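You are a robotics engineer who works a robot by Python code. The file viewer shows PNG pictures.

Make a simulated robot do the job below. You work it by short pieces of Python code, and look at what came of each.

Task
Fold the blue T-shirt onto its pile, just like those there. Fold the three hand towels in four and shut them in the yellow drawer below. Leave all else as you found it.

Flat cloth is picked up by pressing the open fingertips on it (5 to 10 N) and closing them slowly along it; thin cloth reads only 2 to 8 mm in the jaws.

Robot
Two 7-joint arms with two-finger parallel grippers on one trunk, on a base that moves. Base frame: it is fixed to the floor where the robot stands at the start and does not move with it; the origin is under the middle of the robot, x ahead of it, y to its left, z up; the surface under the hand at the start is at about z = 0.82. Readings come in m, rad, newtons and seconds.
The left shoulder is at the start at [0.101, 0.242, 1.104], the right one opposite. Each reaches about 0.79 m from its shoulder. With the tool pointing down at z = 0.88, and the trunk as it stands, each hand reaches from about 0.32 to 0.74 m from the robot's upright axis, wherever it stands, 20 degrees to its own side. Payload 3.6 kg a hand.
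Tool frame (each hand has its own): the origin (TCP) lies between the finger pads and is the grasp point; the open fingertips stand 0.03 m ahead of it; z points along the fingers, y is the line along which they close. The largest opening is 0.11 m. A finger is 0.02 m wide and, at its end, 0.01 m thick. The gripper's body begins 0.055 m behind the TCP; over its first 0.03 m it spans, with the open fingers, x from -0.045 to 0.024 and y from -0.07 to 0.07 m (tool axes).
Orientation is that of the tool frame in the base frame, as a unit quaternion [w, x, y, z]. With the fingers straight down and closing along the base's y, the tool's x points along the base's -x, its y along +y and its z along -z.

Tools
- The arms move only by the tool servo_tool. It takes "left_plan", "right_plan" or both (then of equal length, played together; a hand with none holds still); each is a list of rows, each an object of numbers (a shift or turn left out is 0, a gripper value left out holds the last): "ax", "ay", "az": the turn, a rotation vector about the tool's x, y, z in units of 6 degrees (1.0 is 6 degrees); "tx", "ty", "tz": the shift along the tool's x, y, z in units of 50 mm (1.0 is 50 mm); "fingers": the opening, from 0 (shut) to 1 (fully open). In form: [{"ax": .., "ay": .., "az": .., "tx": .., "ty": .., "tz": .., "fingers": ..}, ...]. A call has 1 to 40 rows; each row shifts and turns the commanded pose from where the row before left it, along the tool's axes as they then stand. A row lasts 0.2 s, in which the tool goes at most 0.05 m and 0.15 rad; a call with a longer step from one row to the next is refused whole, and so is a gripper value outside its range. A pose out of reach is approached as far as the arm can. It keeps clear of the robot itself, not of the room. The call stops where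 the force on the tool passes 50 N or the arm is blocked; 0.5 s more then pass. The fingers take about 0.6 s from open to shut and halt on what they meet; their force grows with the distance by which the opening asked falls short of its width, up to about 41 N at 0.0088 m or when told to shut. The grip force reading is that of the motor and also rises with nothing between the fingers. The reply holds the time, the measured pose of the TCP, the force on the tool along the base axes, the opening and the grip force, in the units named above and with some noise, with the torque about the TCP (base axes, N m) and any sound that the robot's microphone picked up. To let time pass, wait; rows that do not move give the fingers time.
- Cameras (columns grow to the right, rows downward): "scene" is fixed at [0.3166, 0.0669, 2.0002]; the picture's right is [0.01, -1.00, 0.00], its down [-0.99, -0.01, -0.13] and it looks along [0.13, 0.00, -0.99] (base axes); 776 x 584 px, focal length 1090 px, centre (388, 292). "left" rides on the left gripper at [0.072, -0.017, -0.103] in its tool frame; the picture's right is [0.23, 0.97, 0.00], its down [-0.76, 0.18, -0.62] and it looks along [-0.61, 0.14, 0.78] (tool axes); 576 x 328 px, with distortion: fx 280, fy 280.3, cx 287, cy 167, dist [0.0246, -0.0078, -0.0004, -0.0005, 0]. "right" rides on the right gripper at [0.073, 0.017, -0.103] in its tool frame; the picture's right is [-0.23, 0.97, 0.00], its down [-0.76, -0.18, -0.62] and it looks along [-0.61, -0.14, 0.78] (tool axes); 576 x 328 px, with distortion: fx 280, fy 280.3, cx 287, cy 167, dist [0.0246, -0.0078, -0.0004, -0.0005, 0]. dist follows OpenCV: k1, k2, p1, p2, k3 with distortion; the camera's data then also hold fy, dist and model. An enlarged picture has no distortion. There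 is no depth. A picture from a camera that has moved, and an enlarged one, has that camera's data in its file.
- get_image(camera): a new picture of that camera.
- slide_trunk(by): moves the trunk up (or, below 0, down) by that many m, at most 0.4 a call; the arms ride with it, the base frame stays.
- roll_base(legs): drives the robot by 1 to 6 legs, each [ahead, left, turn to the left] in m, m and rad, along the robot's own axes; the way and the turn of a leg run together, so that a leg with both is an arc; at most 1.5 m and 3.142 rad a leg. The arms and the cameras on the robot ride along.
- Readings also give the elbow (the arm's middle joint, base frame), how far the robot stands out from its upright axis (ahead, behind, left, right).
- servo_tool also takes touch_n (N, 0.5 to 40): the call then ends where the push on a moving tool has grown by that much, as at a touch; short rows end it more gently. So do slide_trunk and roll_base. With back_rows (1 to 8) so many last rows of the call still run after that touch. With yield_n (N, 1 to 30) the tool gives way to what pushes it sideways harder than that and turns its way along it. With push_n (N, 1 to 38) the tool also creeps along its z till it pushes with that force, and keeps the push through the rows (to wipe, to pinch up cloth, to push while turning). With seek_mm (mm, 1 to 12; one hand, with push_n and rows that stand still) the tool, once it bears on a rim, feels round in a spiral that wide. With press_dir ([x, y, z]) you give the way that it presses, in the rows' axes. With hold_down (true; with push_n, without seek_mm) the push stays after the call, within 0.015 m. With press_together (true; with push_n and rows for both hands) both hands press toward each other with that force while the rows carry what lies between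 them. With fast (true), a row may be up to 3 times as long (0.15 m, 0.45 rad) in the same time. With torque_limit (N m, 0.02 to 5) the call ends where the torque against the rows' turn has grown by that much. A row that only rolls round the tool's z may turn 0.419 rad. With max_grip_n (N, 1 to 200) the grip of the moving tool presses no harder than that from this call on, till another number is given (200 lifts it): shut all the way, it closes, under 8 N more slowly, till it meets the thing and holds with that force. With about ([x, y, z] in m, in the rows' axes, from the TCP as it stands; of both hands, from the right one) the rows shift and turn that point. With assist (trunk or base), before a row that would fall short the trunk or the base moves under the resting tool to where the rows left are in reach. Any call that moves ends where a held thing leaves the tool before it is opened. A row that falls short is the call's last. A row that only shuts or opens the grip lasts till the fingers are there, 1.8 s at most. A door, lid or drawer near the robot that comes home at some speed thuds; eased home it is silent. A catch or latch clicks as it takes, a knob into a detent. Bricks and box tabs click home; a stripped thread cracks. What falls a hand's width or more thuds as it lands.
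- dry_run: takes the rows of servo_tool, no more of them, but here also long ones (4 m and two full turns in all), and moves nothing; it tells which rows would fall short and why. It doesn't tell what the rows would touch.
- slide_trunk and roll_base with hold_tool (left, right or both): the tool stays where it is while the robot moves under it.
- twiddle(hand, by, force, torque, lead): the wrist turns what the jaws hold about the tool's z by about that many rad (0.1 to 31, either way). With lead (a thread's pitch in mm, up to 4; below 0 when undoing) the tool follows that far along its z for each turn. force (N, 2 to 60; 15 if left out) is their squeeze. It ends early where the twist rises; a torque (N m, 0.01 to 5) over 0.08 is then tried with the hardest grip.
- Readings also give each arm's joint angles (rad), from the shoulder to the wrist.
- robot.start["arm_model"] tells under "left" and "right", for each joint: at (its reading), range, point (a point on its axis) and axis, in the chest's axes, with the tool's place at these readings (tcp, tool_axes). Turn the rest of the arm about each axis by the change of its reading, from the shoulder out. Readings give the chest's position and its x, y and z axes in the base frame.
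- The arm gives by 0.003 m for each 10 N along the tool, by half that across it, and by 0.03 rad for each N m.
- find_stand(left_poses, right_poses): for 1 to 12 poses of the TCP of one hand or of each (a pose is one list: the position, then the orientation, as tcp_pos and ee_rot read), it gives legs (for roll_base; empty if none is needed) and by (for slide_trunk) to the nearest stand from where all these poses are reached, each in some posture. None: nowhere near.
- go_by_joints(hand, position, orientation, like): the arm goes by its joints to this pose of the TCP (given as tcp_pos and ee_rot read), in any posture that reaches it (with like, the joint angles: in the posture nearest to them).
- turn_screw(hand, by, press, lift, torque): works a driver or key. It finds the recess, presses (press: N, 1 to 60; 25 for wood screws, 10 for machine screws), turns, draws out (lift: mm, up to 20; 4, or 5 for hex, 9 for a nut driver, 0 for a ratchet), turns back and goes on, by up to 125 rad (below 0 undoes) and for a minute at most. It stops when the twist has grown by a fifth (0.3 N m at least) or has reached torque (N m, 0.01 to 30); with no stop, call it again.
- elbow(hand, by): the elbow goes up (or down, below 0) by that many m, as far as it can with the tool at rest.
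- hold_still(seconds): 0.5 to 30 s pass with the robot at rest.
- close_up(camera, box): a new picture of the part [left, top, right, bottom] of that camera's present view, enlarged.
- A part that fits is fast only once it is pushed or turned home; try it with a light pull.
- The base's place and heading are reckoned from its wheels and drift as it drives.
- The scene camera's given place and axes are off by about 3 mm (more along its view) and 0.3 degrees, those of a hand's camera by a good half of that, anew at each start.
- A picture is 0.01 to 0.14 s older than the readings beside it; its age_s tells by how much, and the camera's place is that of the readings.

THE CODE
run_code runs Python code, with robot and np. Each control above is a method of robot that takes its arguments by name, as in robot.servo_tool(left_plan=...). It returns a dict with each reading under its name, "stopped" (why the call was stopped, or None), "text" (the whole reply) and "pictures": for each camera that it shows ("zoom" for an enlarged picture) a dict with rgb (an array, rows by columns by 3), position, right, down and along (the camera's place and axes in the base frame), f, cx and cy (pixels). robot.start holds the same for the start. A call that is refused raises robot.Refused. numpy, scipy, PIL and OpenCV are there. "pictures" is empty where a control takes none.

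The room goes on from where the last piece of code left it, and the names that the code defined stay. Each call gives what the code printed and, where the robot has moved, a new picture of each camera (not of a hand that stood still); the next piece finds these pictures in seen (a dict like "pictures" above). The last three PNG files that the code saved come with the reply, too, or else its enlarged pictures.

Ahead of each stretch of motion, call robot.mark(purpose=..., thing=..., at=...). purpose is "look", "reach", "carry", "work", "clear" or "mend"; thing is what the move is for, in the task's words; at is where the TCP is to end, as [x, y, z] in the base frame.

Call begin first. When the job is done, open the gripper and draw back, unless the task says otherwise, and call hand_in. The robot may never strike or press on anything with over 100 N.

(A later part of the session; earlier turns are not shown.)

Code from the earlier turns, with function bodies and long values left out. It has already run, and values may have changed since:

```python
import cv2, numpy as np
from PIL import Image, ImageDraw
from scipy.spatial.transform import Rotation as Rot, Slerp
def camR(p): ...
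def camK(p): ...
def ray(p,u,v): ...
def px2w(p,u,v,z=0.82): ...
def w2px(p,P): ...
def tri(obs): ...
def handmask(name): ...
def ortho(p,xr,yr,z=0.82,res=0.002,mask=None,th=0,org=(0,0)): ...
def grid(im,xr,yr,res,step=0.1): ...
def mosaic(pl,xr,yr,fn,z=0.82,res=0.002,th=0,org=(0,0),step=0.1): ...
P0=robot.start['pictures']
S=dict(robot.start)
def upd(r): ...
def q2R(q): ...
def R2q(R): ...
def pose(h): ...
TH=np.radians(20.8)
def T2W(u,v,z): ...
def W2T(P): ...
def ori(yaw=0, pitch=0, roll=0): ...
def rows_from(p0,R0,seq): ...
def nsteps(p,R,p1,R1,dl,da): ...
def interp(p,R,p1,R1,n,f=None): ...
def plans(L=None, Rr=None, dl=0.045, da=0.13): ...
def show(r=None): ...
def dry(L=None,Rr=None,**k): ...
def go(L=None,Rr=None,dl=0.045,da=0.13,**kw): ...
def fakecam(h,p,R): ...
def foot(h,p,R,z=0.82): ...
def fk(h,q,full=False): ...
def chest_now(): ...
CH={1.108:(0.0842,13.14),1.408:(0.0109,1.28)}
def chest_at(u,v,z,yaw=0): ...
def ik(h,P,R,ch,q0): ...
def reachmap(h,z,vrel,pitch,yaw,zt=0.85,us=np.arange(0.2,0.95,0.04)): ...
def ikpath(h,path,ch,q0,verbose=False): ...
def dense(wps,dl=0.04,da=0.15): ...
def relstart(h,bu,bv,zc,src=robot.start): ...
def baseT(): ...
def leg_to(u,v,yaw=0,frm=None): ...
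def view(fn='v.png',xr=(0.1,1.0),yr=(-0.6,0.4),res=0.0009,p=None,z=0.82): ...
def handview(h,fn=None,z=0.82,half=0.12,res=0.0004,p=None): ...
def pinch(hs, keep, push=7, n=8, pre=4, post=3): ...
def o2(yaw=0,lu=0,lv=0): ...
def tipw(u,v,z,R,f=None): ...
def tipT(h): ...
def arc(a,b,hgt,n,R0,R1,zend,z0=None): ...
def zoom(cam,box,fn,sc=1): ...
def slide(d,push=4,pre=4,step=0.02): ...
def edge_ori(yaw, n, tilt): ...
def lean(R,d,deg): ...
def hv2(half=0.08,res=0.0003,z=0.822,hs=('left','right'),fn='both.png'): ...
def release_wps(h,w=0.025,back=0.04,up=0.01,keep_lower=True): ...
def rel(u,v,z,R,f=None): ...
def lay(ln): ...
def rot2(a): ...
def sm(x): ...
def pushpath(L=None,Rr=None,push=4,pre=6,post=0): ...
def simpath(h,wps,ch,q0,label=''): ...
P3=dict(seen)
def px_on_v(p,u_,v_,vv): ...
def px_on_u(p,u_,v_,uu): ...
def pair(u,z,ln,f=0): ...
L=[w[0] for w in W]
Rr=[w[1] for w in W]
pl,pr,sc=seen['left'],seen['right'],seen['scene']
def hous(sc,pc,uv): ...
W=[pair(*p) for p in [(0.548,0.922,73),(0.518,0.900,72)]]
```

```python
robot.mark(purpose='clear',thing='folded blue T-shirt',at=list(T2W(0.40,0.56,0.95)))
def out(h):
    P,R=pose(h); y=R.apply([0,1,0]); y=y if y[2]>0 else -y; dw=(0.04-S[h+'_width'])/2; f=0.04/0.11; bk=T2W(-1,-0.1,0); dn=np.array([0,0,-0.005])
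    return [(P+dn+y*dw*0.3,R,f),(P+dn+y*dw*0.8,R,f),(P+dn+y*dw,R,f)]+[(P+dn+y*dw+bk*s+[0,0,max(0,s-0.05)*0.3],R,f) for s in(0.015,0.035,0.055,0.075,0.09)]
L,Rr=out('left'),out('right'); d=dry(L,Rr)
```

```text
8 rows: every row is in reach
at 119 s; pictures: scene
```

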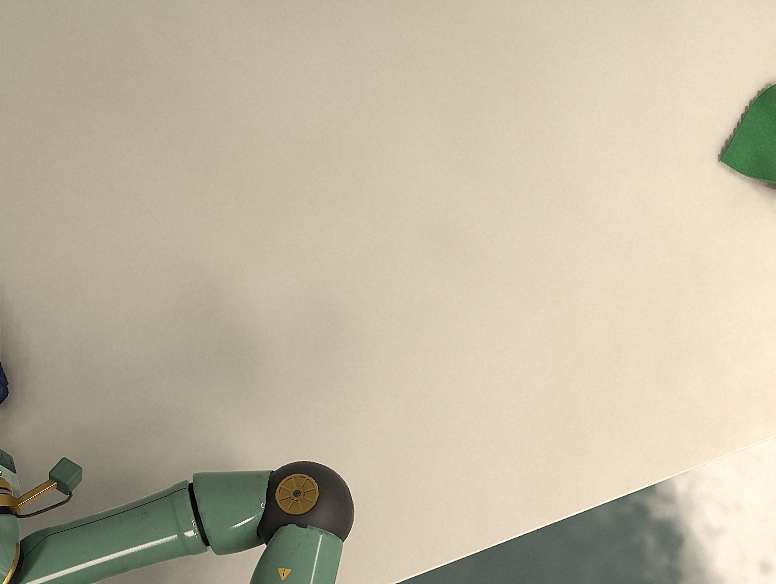

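```python
r=go(L,Rr); show()
```

```text
left T [0.3962 0.5581 0.9314] z [ 0.95  0.05 -0.31] fw [ 0.05 -1.    0.  ] w 0.0398 g 0.1 F [1.2, 0.6, -0.6]
right T [0.4125 0.3403 0.9316] z [ 0.95  0.05 -0.31] fw [-0.06  1.    0.  ] w 0.04 g 0.0 F [0.4, 0.4, 0.3]
t 120.9 stopped None base [-0.2337, 0.3737, 0.403] trunk [-0.206, 0.557]
at 121 s; pictures: scene, right, left
```

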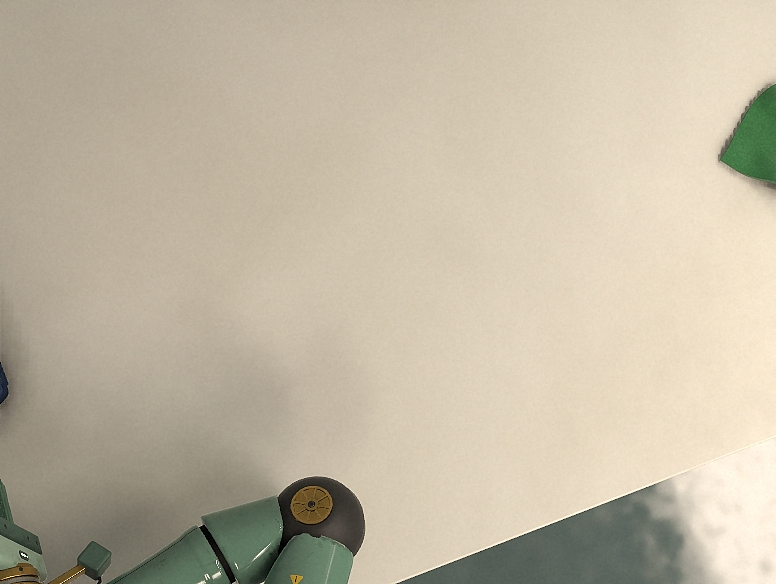

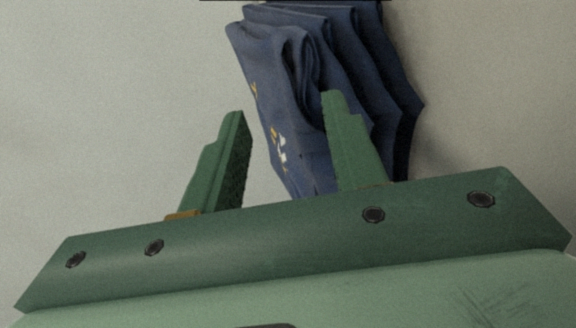

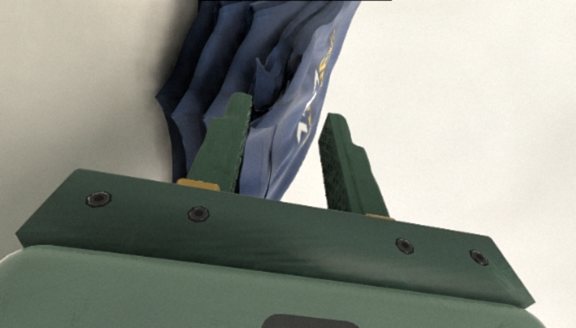

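```python
pr=P3['right']; print(W2T(pr['position']))
for uu in(0.176,0.19,0.21):
    print(uu,[px_on_u(pr,*uv,uu).round(3) for uv in[(388,7),(431,16),(391,108),(423,128),(411,113)]])
print('edge',[W2T(px2w(pr,*uv,0.82)).round(3) for uv in[(446,2),(433,150)]])
b=baseT()
L=[(T2W(0.39,0.60,1.02),o2(-70,45)),(T2W(0.38,0.62,1.10),o2(-20,10),0.4)]
Rr=[(T2W(0.40,0.30,1.0),o2(70,45)),(T2W(0.40,0.22,1.06),o2(10,5),0.4)]
d=dry(L,Rr)
c=fakecam('left',L[-1][0]+[0,0,0.19],L[-1][1])
for x in[(0.46,0.32),(0.46,0.60),(0.80,0.35),(0.79,0.62)]: print(np.round(w2px(c,T2W(*x,0.89))))
```

```text
[-0.037  -0.4156  1.1524]
0.176 [array([ 0.176, -0.53 ,  0.685]), array([ 0.176, -0.526,  0.802]), array([ 0.176, -0.703,  0.692]), array([ 0.176, -0.686,  0.802]), array([ 0.176, -0.678,  0.765])]
0.19 [array([ 0.19 , -0.538,  0.655]), array([ 0.19 , -0.533,  0.779]), array([ 0.19 , -0.722,  0.662]), array([ 0.19 , -0.704,  0.779]), array([ 0.19 , -0.695,  0.739])]
0.21 [array([ 0.21 , -0.549,  0.611]), array([ 0.21 , -0.544,  0.746]), array([ 0.21 , -0.749,  0.618]), array([ 0.21 , -0.729,  0.746]), array([ 0.21 , -0.72 ,  0.703])]
edge [array([ 0.182, -0.511,  0.82 ]), array([ 0.184, -0.72 ,  0.82 ])]
15 rows: every row is in reach
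[110.  32.]
[275.  11.]
[199. 165.]
[303. 153.]
at 121 s; pictures: scene
```

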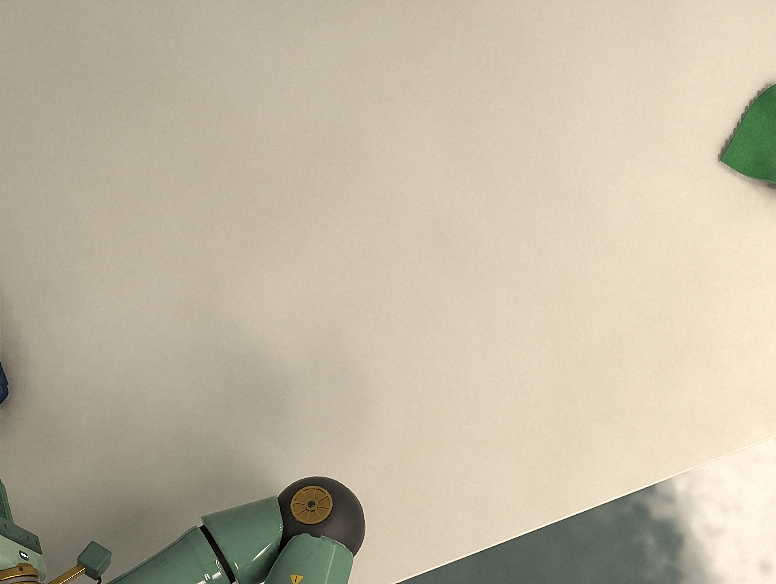

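```python
robot.mark(purpose='clear',thing='pile of T-shirts',at=list(T2W(0.37,0.55,1.28)))
L=[(T2W(0.385,0.56,1.02),o2(-65,45),1.0),(T2W(0.37,0.55,1.09),o2(-8,8),1.0)]
Rr=[(T2W(0.39,0.29,1.0),o2(65,45),1.0),(T2W(0.36,0.20,1.06),o2(5,5),1.0)]
d=dry(L,Rr)
if 'every row' in d['text']:
    r=go(L,Rr); r=upd(robot.slide_trunk(by=0.19)); show()
    p=robot.get_image(camera='left')['pictures']['left']
    Z=zoom('left',[120,0,440,200],'z1.png',1.8)
    mosaic([('zoom',Z)],(0.40,0.90),(0.2,0.7),'m.png',z=0.888,res=0.0005,th=TH,step=0.05)
```

```text
16 rows: every row is in reach
left T [0.3702 0.5489 1.2787] z [ 0.14  0.   -0.99] fw [ 0.98 -0.14  0.14] w 0.1099 g 0.1 F [0.4, 0.4, -0.2]
right T [0.3599 0.2008 1.2496] z [ 0.08 -0.01 -1.  ] fw [0.99 0.08 0.08] w 0.1099 g 0.1 F [0.3, 0.2, 0.3]
t 128.9 stopped None base [-0.2336, 0.3737, 0.403] trunk [-0.396, 0.367]
at 129 s; pictures: scene, right, left, z1.png, m.png
```

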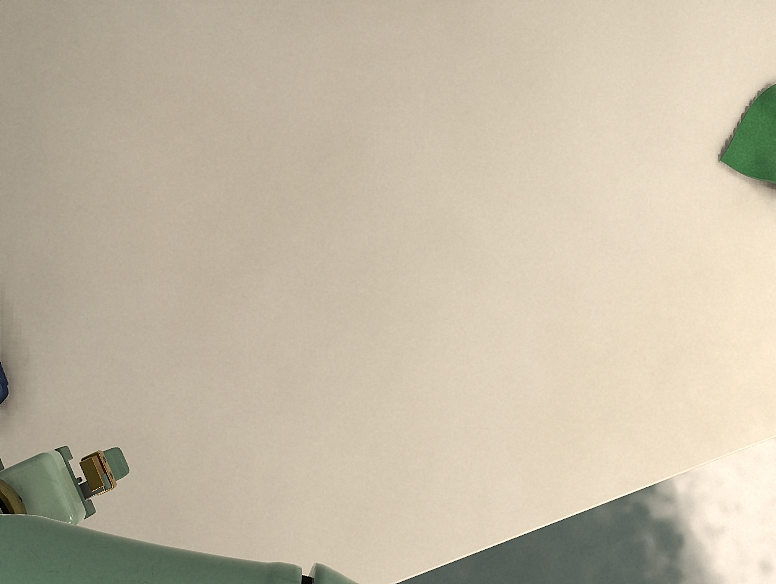

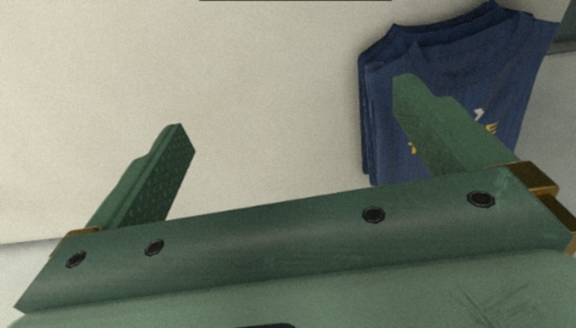

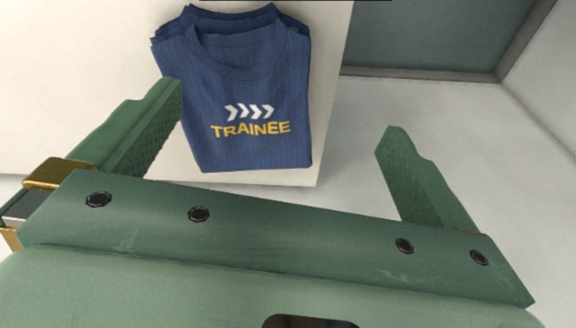

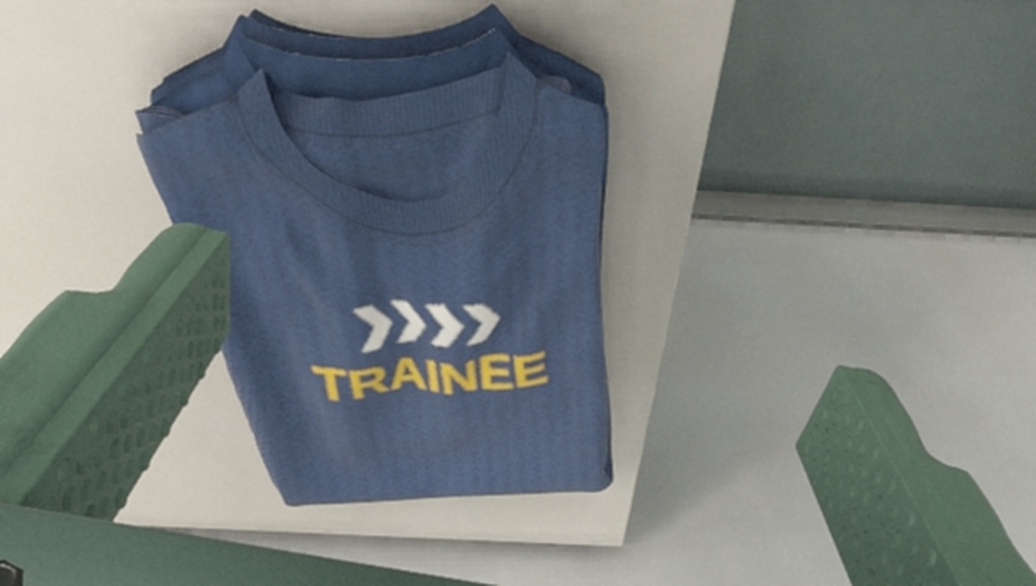

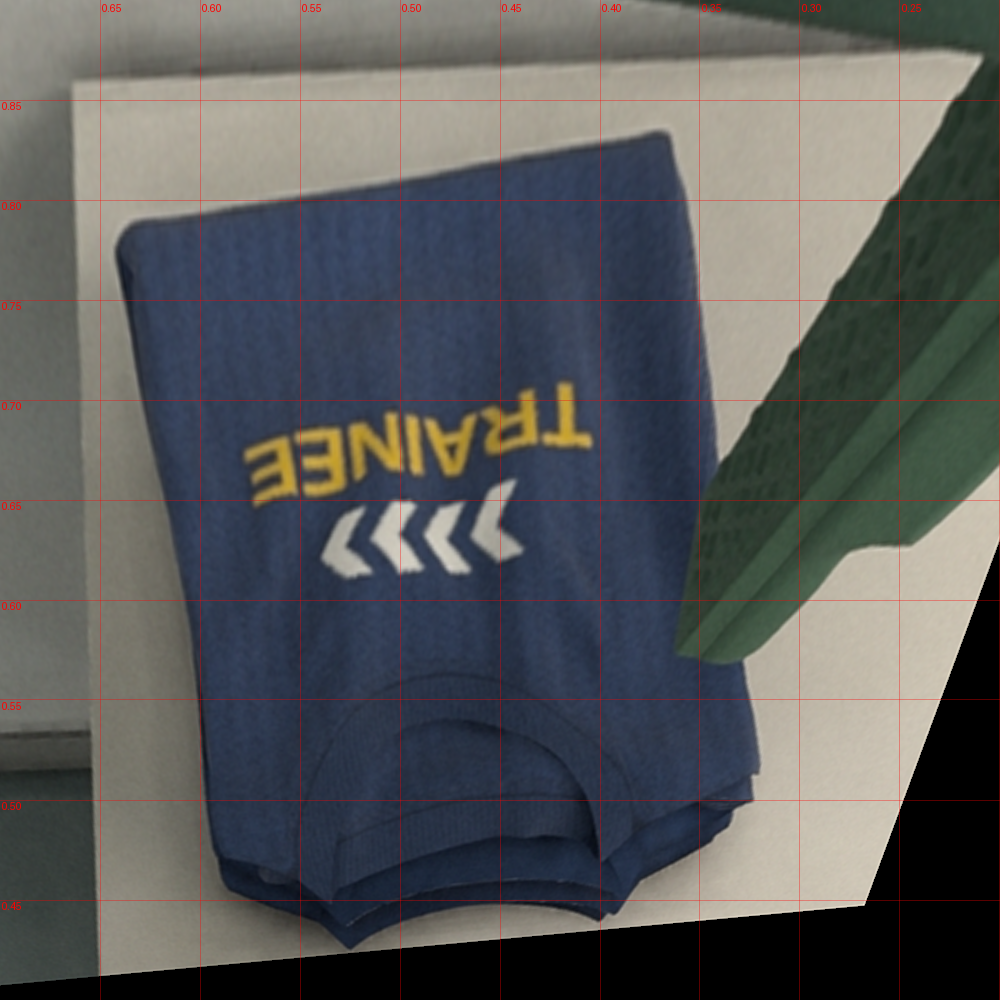

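```python
TH0=np.radians(20.8); ORG=np.zeros(2)
def Tdir(u,v,z=0): return np.array([np.cos(TH)*u-np.sin(TH)*v,np.sin(TH)*u+np.cos(TH)*v,z])
def Wdir(P): return np.array([np.cos(TH)*P[0]+np.sin(TH)*P[1],-np.sin(TH)*P[0]+np.cos(TH)*P[1],P[2] if len(P)>2 else 0])
def T2W(u,v,z): return Tdir(u,v,z)+np.array([ORG[0],ORG[1],0])
def W2T(P): return Wdir(np.array([P[0]-ORG[0],P[1]-ORG[1],P[2] if len(P)>2 else 0]))
def recal(at,d,dth=0):
    # a thing now reckoned at 'at' truly lies at at+d; reckoned directions are dth degrees too small
    global TH,ORG
    Pw=T2W(at[0],at[1],0); TH=TH-np.radians(dth); ORG=(Pw-Tdir(at[0]+d[0],at[1]+d[1]))[:2]
def fixscene(p):
    if p.get('fixed'): return p
    Rz=Rot.from_euler('z',TH-TH0); q=dict(p); q['fixed']=True
    q['position']=Rz.apply(p['position'])+np.array([ORG[0],ORG[1],0])
    for k in('right','down','along'): q[k]=Rz.apply(p[k])
    return q
def scene(): return fixscene(robot.get_image(camera='scene')['pictures']['scene'])
def view(fn='v.png',xr=(0.1,0.9),yr=(-0.6,0.4),res=0.0009,p=None,z=0.822):
    p=fixscene(p) if p else scene()
    mosaic([('scene',p)],xr,yr,fn,z=z,res=res,th=TH,org=ORG,step=0.05); return p
def hmap(hs,xr,yr,fn='m.png',z=0.822,res=0.0008,step=0.05):
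    pl=[(h,robot.get_image(camera=h)['pictures'][h]) if isinstance(h,str) else h for h in hs]
    mosaic(pl,xr,yr,fn,z=z,res=res,th=TH,org=ORG,step=step); return pl
def hv2(half=0.08,res=0.0003,z=0.822,hs=('left','right'),fn='both.png'):
    ims=[]
    for h in hs:
        p=robot.get_image(camera=h)['pictures'][h]
        P,R=pose(h); c=tipT(h); xr=(c[0]-half,c[0]+half); yr=(c[1]-half,c[1]+half)
        im,m=ortho(p,xr,yr,z,res,None,TH,ORG); im[~m]=0
        im=(255*(im/255.)**0.7).astype(np.uint8)
        I=grid(im,xr,yr,res,0.02); d=ImageDraw.Draw(I); w=S[h+'_width']/2
        for s in(-1,1):
            pts=[W2T(P+R.apply([x,s*y,0.03])) for x,y in((-.01,w),(.01,w),(.01,w+.01),(-.01,w+.01),(-.01,w))]
            d.line([((yr[1]-q[1])/res,(xr[1]-q[0])/res) for q in pts],fill=(255,255,0))
        ims.append(np.array(I)[:int(2*half/res)-1,:int(2*half/res)-1])
    Image.fromarray(np.hstack(ims)).save(fn)
def px_on_v(p,u_,v_,vv):
    o=W2T(p['position']); d=Wdir(ray(p,u_,v_)); return o+d*(vv-o[1])/d[1]
def px_on_u(p,u_,v_,uu):
    o=W2T(p['position']); d=Wdir(ray(p,u_,v_)); return o+d*(uu-o[0])/d[0]
def lean(R,d,deg):
    d=np.array([d[0],d[1],0.]); d/=np.linalg.norm(d); return Rot.from_rotvec(Tdir(*np.cross([0,0,-1.],d))*np.radians(deg))*R
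def edge_ori(yaw,n,tilt): return lean(o2(yaw),(-n[0],-n[1]),tilt)
def pinch(hs,keep,push=7,n=7,pre=4,post=4):
    pl={}
    for h in hs:
        P,R=pose(h); w=S[h+'_width']; k=keep.get(h); dy=0.0
        if k is not None:
            k=np.array(k,float)/np.linalg.norm(k); dy=float(R.inv().apply(Tdir(k[0],k[1]))[1])*(w-0.006)/2/n/0.05
        ws=[w*(1-(i+1)/n) for i in range(n)]
        pl[h+'_plan']=[dict(tz=0.0) for _ in range(pre)]+[dict(ty=dy,fingers=float(x/0.11) if x>0.0125 else 0.0) for x in ws]+[dict(fingers=0.0) for _ in range(post)]
    return upd(robot.servo_tool(**pl,push_n=push))
def slide(d,push=4,pre=4,step=0.02):
    n=int(np.ceil(max(np.linalg.norm(v) for v in d.values())/step))+1
    wts=np.ones(n); wts[0]=wts[-1]=0.5; wts/=wts.sum(); pl={}
    for h,v in d.items():
        t=pose(h)[1].inv().apply(Tdir(v[0],v[1]))/0.05
        pl[h+'_plan']=[dict(tz=0.0) for _ in range(pre)]+[dict(tx=float(t[0]*w),ty=float(t[1]*w)) for w in wts]
    return upd(robot.servo_tool(**pl,push_n=push))
print(baseT()); recal((0.458,0.271),(0.007,-0.015),-1.2); print(baseT(),np.degrees(TH),ORG)
robot.mark(purpose='reach',thing='green hand towel',at=list(T2W(0.40,-0.53,1.28)))
r=upd(robot.roll_base(legs=[leg_to(-0.06,-0.64,0)])); show(); print(baseT())
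pl=hmap(['left','right'],(0.15,0.98),(-1.25,-0.3),res=0.0008)
```

```text
[-0.0857  0.4323  2.2902]
[-0.0752  0.4286  1.0902] 22.0 [-0.0033  0.0044]
left T [ 0.3924 -0.5504  1.2799] z [ 0.14 -0.   -0.99] fw [ 0.97 -0.18  0.14] w 0.1099 g 0.1 F [0.4, 0.4, -0.2]
right T [ 0.3692 -0.8979  1.2502] z [ 0.08 -0.01 -1.  ] fw [1.   0.04 0.08] w 0.1099 g 0.1 F [0.7, -0.1, 0.0]
t 135.7 stopped None base [0.1774, -0.6201, 0.382] trunk [-0.396, 0.367]
[-0.0664 -0.6468 -0.113 ]
at 136 s; pictures: scene, right, left, m.png
```

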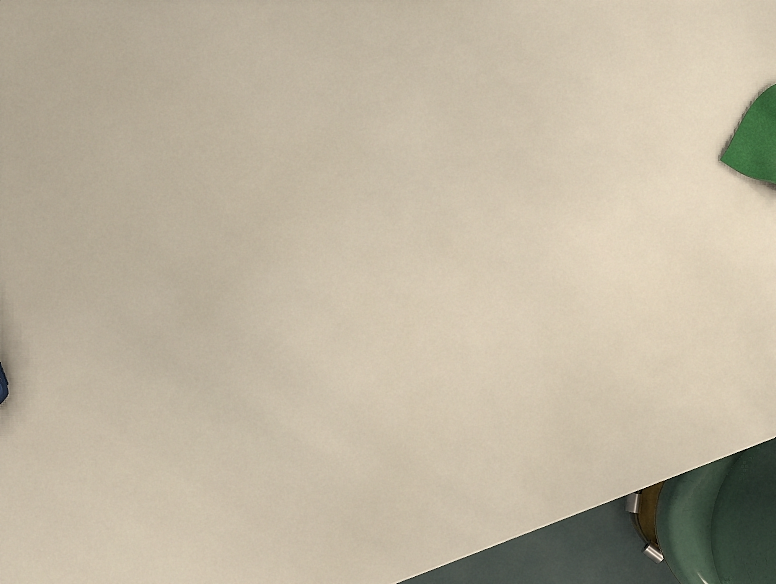

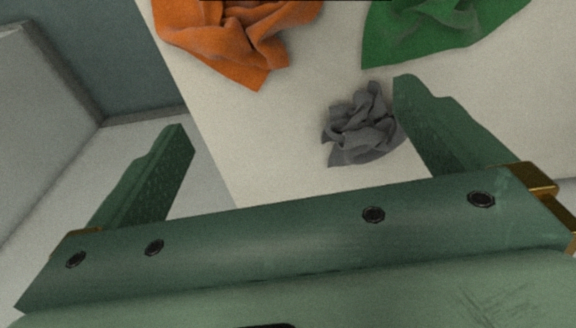

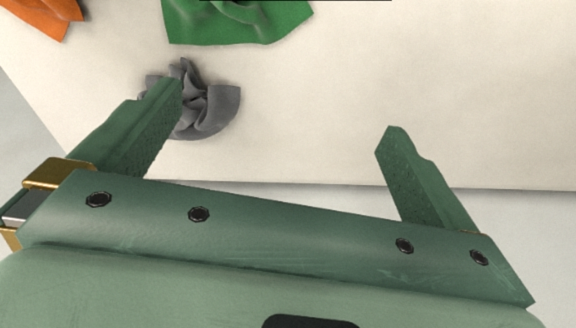

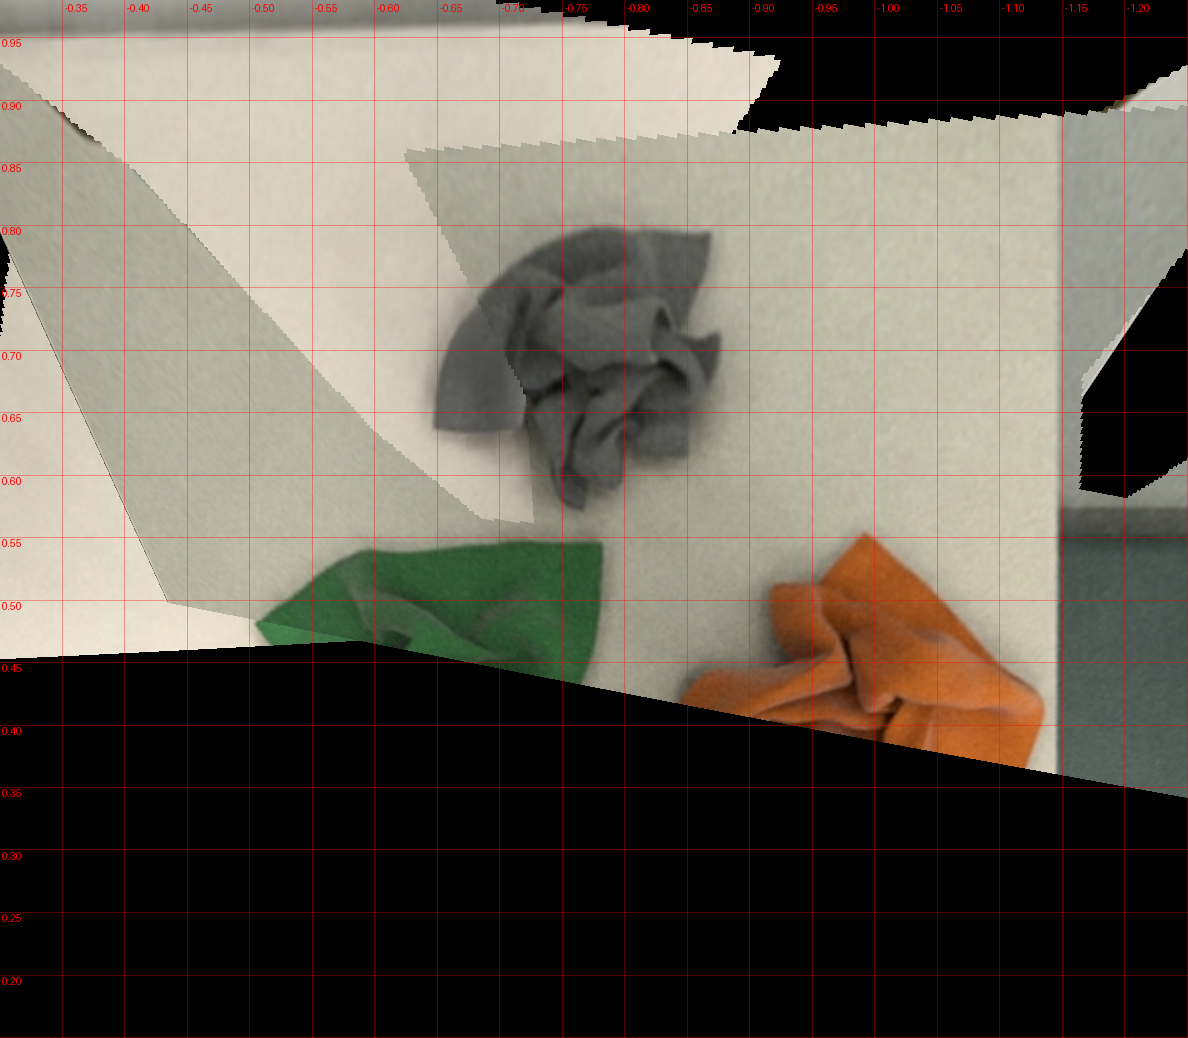

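```python
P4=dict(seen)
zoom('right',[305,70,425,180],'z1.png',1.6); zoom('right',[140,0,350,110],'z2.png',1.8); zoom('left',[130,0,330,150],'z3.png',1.8)
```

```text
at 136 s; pictures: z1.png, z2.png, z3.png
```

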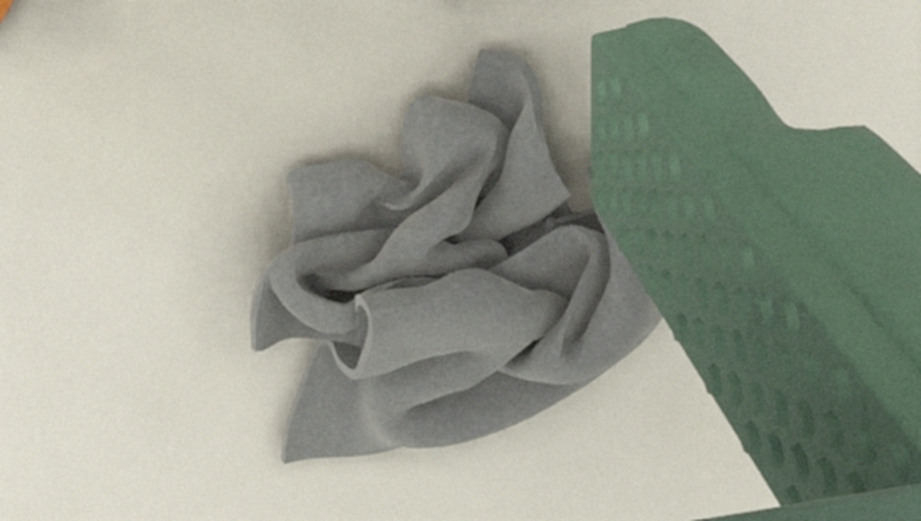

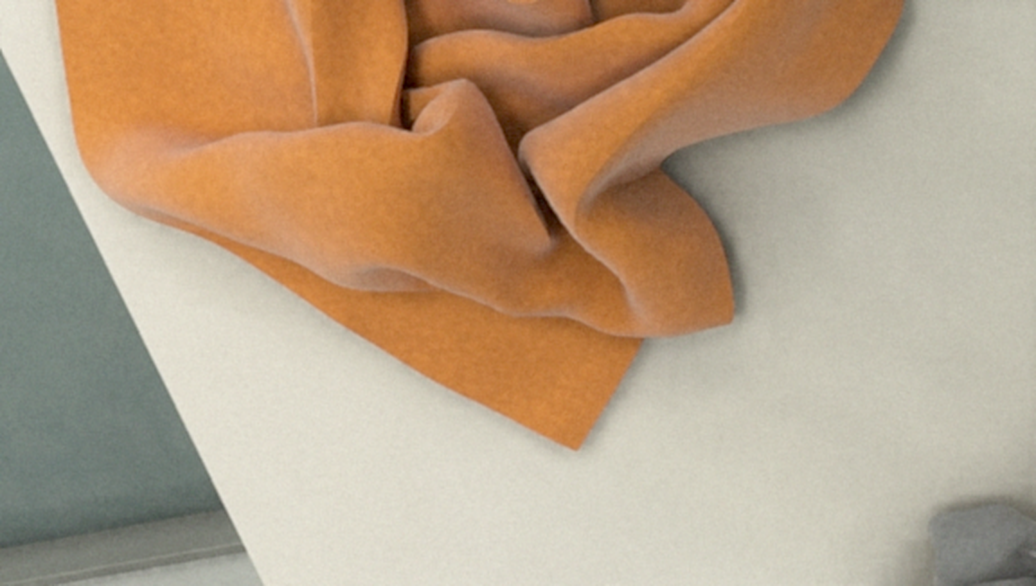

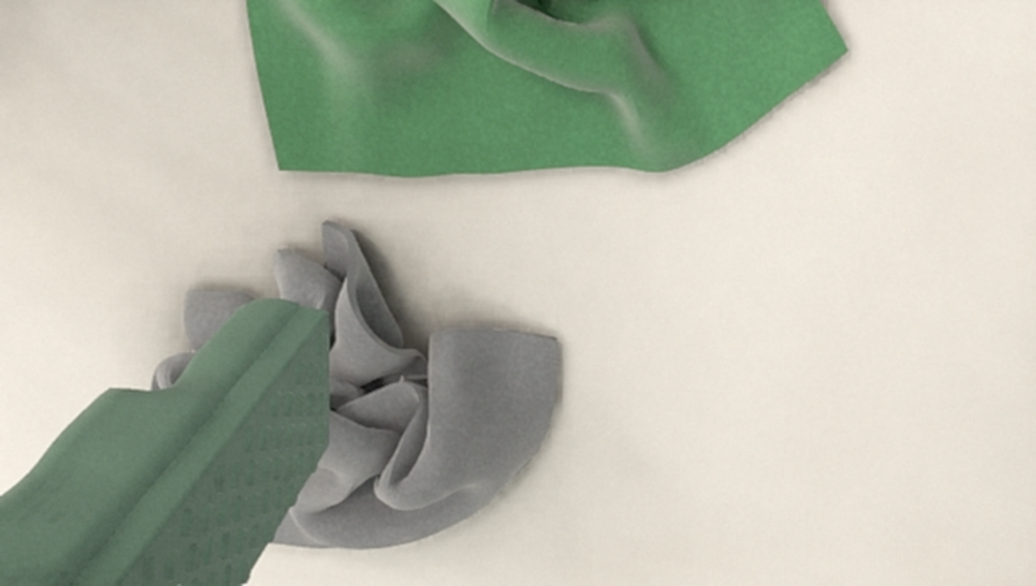

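```python
ZL=robot.close_up(camera='left',box=[130,0,330,150])['pictures']['zoom']; ZR=robot.close_up(camera='right',box=[305,70,425,180])['pictures']['zoom']
def T3(*obs):
    X,res=tri(obs); return W2T(X).round(3),np.round(res,4)
print('grey tip',T3((ZL,325/1.8,222/1.8),(ZR,482/1.6,50/1.6)))
print('grey lobe2',T3((ZL,282/1.8,250/1.8),(ZR,415/1.6,98/1.6)))
print('green B',T3((ZL,279/1.8,169/1.8),(P4['right'],362,69)), W2T(px2w(P4['right'],362,69,0.823)))
print('green A',T3((ZL,848/1.8,48/1.8),(fixscene(P4['scene']),720,160)))
print('grey far corner',W2T(px2w(ZR,284/1.6,461/1.6,0.823)),'grey left',W2T(px2w(ZL,558/1.8,338/1.8,0.823)))
```

```text
grey tip (array([ 0.58 , -0.763,  0.814]), array([0.0022, 0.0022]))
grey lobe2 (array([ 0.599, -0.791,  0.81 ]), array([0.0019, 0.0019]))
green B (array([ 0.551, -0.778,  0.818]), array([0.0026, 0.0026])) [ 0.5455 -0.7795  0.823 ]
green A (array([ 0.48 , -0.502,  0.823]), array([0.0011, 0.0011]))
grey far corner [ 0.7932 -0.8674  0.823 ] grey left [ 0.6377 -0.6452  0.823 ]
at 136 s; pictures: 189_zoom.png, 190_zoom.png
```

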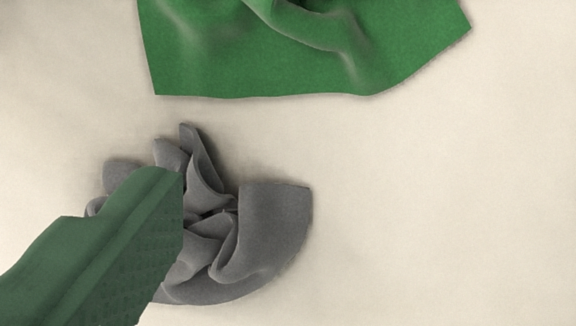

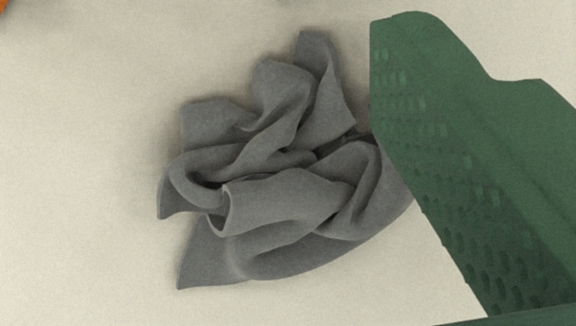

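```python
CH[1.18]=(0.055,9.2)
def shiftw(w,du,dv): return [(x[0]+Tdir(du,dv),)+tuple(x[1:]) for x in w]
b=baseT()
for zc in(1.18,1.22):
  ch=chest_at(b[0],b[1],zc)
  for h,sg,g in(('left',1,tipw(0.483,-0.523,0.823,edge_ori(-55,(0.82,0.57),4))),('right',-1,tipw(0.537,-0.766,0.823,edge_ori(90,(1,0),4)))):
    P,R=pose(h); v=b[1]+sg*0.135; y=-90*sg
    q=simpath(h,[(P+[0,0,zc-1.283],R),(g[0]+[0,0,0.05],g[1]),g],ch,S[h+'_joint angles'],f'{zc} grasp')
    q=simpath(h,[g,tipw(0.47,v,1.0,o2(y,10)),tipw(0.42,v,1.2,o2(y,35)),tipw(0.40,v,1.38,o2(y,50))],ch,q,'   lift')
    B=b[0]+0.16  # table u = rel + B with the base at -0.16 ... 
    def rr(u,z,ln): return tipw(b[0]+0.18+u,v,z,o2(y,ln))
    q=simpath(h,[tipw(0.40,v,1.38,o2(y,50)),rr(0.17,1.36,35),rr(0.17,1.28,25),rr(0.40,1.12,25),rr(0.60,0.98,40),rr(0.42,0.95,35),rr(0.25,0.84,40)],ch,q,'   lay')
```

```text
1.18 grasp left maxerr 0.0 last 0.0 q [ 1.55  0.39 -1.72  1.27  2.01 -1.57  0.39] margin [0.57 0.79 0.76 0.75 0.26 1.04 1.39]
   lift left maxerr 0.0 last 0.0 q [ 2.62  0.58 -1.43  1.78  2.34 -2.12  0.35] margin [0.35 0.79 0.84 0.48 0.52 0.75 2.57]
   lay left maxerr 0.0055 last 0.0 q [ 1.64  0.57 -2.18  2.32  0.91 -1.76  1.04] margin [0.03 0.59 0.39 0.19 0.03 0.69 1.96]
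1.18 grasp right maxerr 0.0 last 0.0 q [ 1.44  0.17 -1.45  0.81  1.91 -1.79 -0.38] margin [0.66 0.57 0.82 0.54 0.25 0.8  1.34]
   lift right maxerr 0.0 last 0.0 q [ 2.54  0.57 -1.33  1.78  2.36 -2.23  0.43] margin [0.43 0.57 1.08 0.48 0.5  0.63 2.51]
   lay right maxerr 0.0055 last 0.0 q [ 1.64  0.56 -2.18  2.32  0.91 -1.76  1.04] margin [0.03 0.58 0.39 0.19 0.03 0.59 1.96]
1.22 grasp left maxerr 0.0 last 0.0 q [ 1.45  0.32 -1.74  1.11  1.97 -1.49  0.28] margin [0.61 0.72 0.75 0.79 0.27 1.04 1.43]
   lift left maxerr 0.0 last 0.0 q [ 2.53  0.62 -1.47  1.89  2.24 -2.03  0.37] margin [0.44 0.72 0.83 0.44 0.62 0.84 2.57]
   lay left maxerr 0.0 last 0.0 q [ 1.28  0.65 -1.94  2.19  0.76 -1.74  0.8 ] margin [0.19 0.51 0.63 0.32 0.1  0.76 2.2 ]
1.22 grasp right maxerr 0.0 last 0.0 q [ 1.37  0.03 -1.48  0.49  1.87 -1.66 -0.6 ] margin [0.71 0.43 0.81 0.45 0.27 0.81 1.37]
   lift right maxerr 0.0 last 0.0 q [ 2.45  0.61 -1.38  1.89  2.25 -2.13  0.43] margin [0.52 0.43 1.02 0.44 0.61 0.73 2.4 ]
   lay right maxerr 0.0 last 0.0 q [ 1.19  0.67 -1.83  2.19  0.74 -1.77  0.73] margin [0.25 0.51 0.74 0.32 0.08 0.69 2.27]
at 136 s; pictures: none, as the robot has not moved
```

```python
r=upd(robot.slide_trunk(by=-0.07)); print(W2T(S['chest position']),np.degrees(np.arcsin(-S['chest axes'][0][2])))
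nA=np.array([0.82,0.57]); nB=np.array([1.0,0.0])
RA=edge_ori(-55,nA,4); RB=edge_ori(90,nB,4)
cA=np.array([0.490,-0.517])-0.010*nA; cB=np.array([0.546,-0.764])-0.011*nB
L=[tipw(cA[0],cA[1],0.90,RA,0.33),tipw(cA[0],cA[1],0.85,RA,0.33)]; Rr=[tipw(cB[0]-0.005,cB[1],0.90,RB,0.33),tipw(cB[0],cB[1],0.85,RB,0.33)]
d=dry(L+[tipw(*cA,0.82,RA)],Rr+[tipw(*cB,0.82,RB)])
if 'every row' in d['text']:
    r=go(L,Rr); show(); hv2()
```

```text
[-0.022  -0.6501  1.2119] 7.215406334216769
15 rows: every row is in reach
left T [ 0.4841 -0.5212  0.8785] z [-0.06 -0.04 -1.  ] fw [ 0.57 -0.82 -0.01] w 0.0359 g 0.1 F [0.4, 0.8, -0.4]
right T [ 0.5369 -0.763   0.8778] z [-0.08  0.   -1.  ] fw [0. 1. 0.] w 0.0359 g 0.0 F [0.6, 0.0, 0.7]
t 140.3 stopped None base [0.1773, -0.6199, 0.382] trunk [-0.326, 0.437]
at 140 s; pictures: scene, right, left, both.png
```

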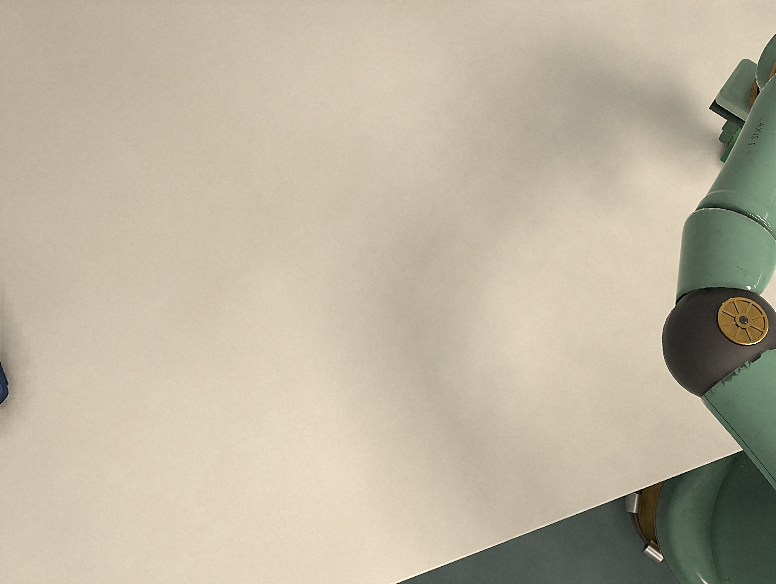

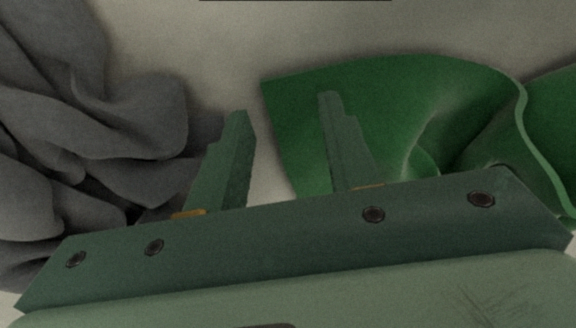

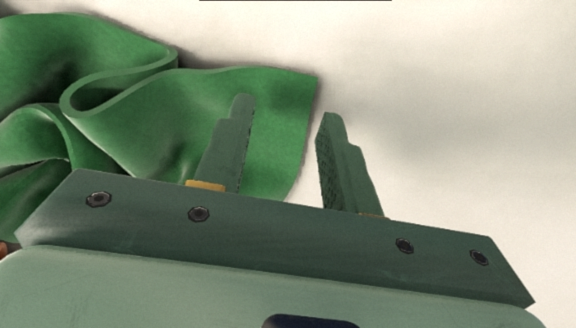

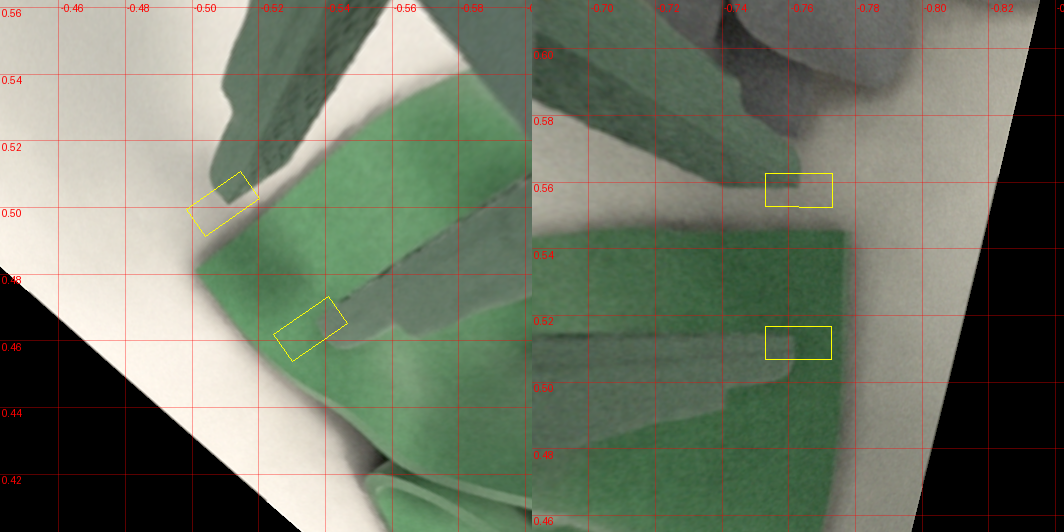

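```python
CH.pop(1.18); CH[1.212]=(0.0445,7.2)
def ease(hs,dz=0.008):
    W={h:[(pose(h)[0]+[0,0,dz*s],pose(h)[1],0.0) for s in(0.4,0.7,1.0)] for h in hs}
    return go(W.get('left'),W.get('right'))
cA2=cA+0.002*nA
r=go([tipw(cA2[0],cA2[1],0.827,RA)],[tipw(cB[0],cB[1]+0.002,0.827,RB)])
r=pinch(['left','right'],{'left':-nA,'right':-nB}); show(); print(tipT('left'),tipT('right'))
r=ease(['left','right']); show()
zoom('left',[180,10,420,180],'z1.png',1.3); zoom('right',[170,10,410,180],'z2.png',1.3)
```

```text
left T [ 0.4728 -0.5303  0.8563] z [-0.05 -0.04 -1.  ] fw [ 0.57 -0.82  0.01] w 0.003 g 39.9 F [0.8, 0.9, 7.2]
right T [ 0.523  -0.7628  0.8552] z [-0.07 -0.   -1.  ] fw [-0.  1. -0.] w 0.0037 g 40.6 F [1.6, 0.3, 5.8]
t 144.2 stopped None base [0.1773, -0.6199, 0.382] trunk [-0.326, 0.437]
[ 0.4713 -0.5317  0.8264] [ 0.521  -0.7628  0.8253]
left T [ 0.4723 -0.5291  0.8611] z [-0.05 -0.04 -1.  ] fw [ 0.57 -0.82  0.01] w 0.0028 g 40.2 F [0.2, 0.2, -0.1]
right T [ 0.5227 -0.763   0.8607] z [-0.07  0.   -1.  ] fw [-0.  1.  0.] w 0.0037 g 41.2 F [-0.1, 0.3, 0.3]
t 145.3 stopped None base [0.1773, -0.6199, 0.382] trunk [-0.326, 0.437]
at 145 s; pictures: scene, right, left, z1.png, z2.png
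```

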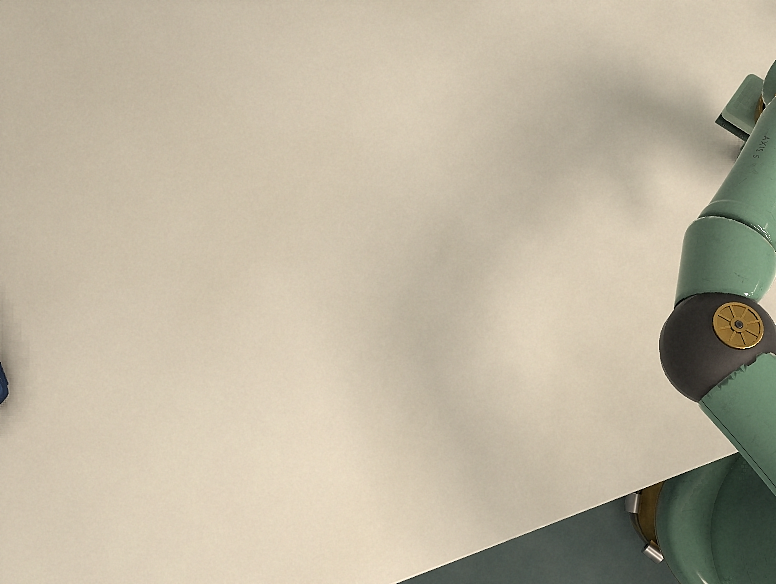

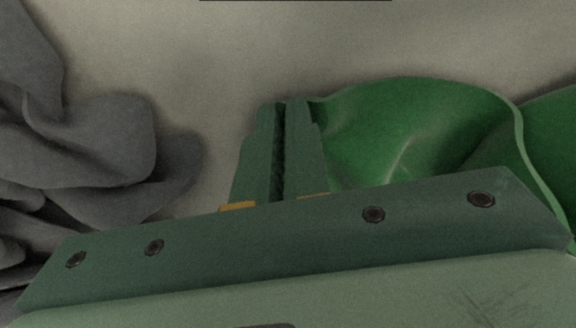

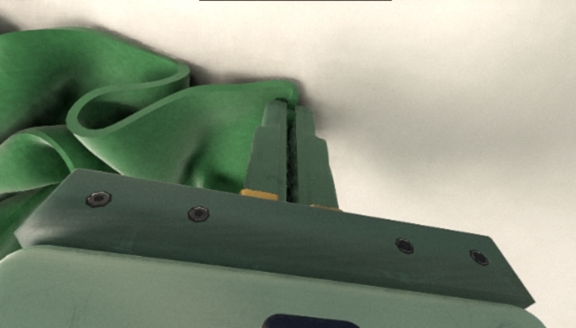

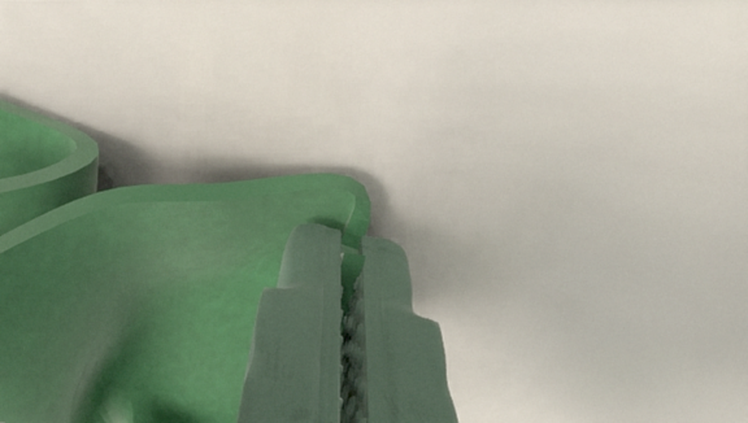

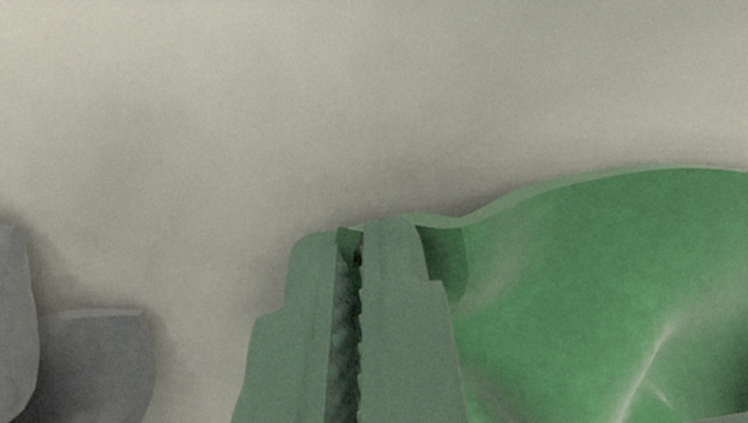

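```python
robot.mark(purpose='carry',thing='green hand towel, hang it open and take it to the free table',at=list(T2W(0.38,-0.51,1.40)))
vc=baseT()[1]
def two(u,z,ln,sep=0.262,vc_=None,f=0):
    v=vc if vc_ is None else vc_
    return tipw(u,v+sep/2,z,o2(-90,ln),f),tipw(u,v-sep/2,z,o2(90,ln),f)
L=[tipw(0.472,-0.525,0.89,o2(-70,0),0)]; Rr=[tipw(0.505,-0.768,0.89,o2(90,0),0)]
for p in[(0.46,1.0,10,0.258),(0.42,1.2,33,0.26),(0.40,1.39,50,0.262)]:
    a,b_=two(*p); L.append(a); Rr.append(b_)
d=dry(L,Rr)
if 'every row' in d['text']:
    r=go(L,Rr); show()
```

```text
16 rows: every row is in reach
left T [ 0.3792 -0.518   1.4091] z [ 0.76  0.   -0.65] fw [ 0. -1. -0.] w 0.0025 g 39.1 F [1.2, 0.5, -0.8]
right T [ 0.377  -0.7768  1.4084] z [ 0.76 -0.   -0.64] fw [0. 1. 0.] w 0.0032 g 41.2 F [0.3, 0.1, 0.3]
t 149.0 stopped None base [0.1773, -0.6199, 0.382] trunk [-0.326, 0.437]
at 149 s; pictures: scene, right, left
```

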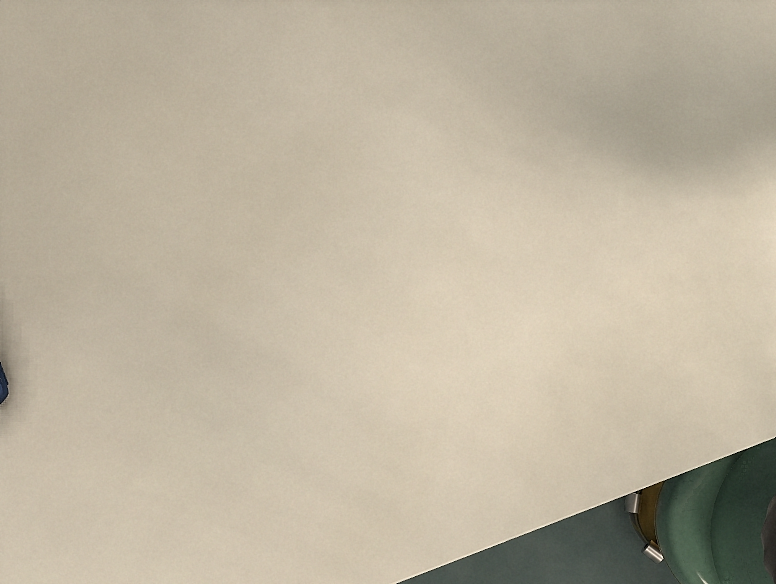

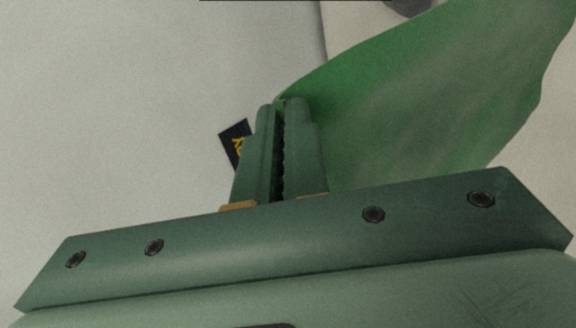

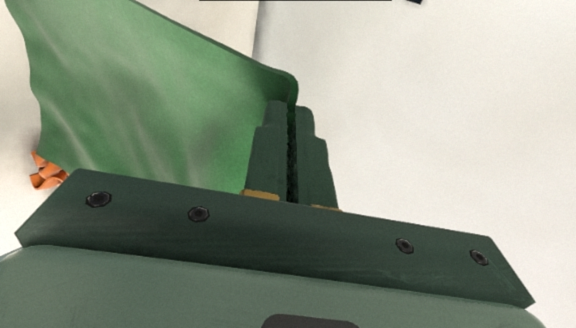

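```python
pl,pr=seen['left'],seen['right']
print([px_on_v(pl,42,150,vv).round(3) for vv in(-0.78,-0.80)],px_on_u(pl,42,150,0.40).round(3),px_on_u(pl,20,2,0.40).round(3))
print([px_on_v(pr,540,100,vv).round(3) for vv in(-0.51,-0.49)],px_on_u(pr,540,100,0.40).round(3))
```

```text
[array([ 0.361, -0.78 ,  0.989]), array([ 0.365, -0.8  ,  0.96 ])] [ 0.4   -0.961  0.732] [ 0.4   -0.584  0.948]
[array([ 0.403, -0.51 ,  0.83 ]), array([ 0.41 , -0.49 ,  0.792])] [ 0.4   -0.518  0.845]
at 149 s; pictures: none, as the robot has not moved
```

```python
def plane(p,a,b):
    n=np.cross(Wdir(ray(p,*a)),Wdir(ray(p,*b))); n/=np.linalg.norm(n); return n,n@W2T(p['position'])
n1,d1=plane(pl,(10,20),(42,150)); n2,d2=plane(pr,(572,30),(540,100))
for vv in(-0.5,-0.65,-0.8):
    print(np.linalg.solve(np.array([n1,n2,[0,1,0]]),[d1,d2,vv]).round(3))
zoom('left',[0,0,200,200],'z1.png',1.5); zoom('right',[376,0,576,200],'z2.png',1.5)
```

```text
[ 0.372 -0.5    1.047]
[ 0.364 -0.65   1.025]
[ 0.356 -0.8    1.003]
at 152 s; pictures: z1.png, z2.png
```

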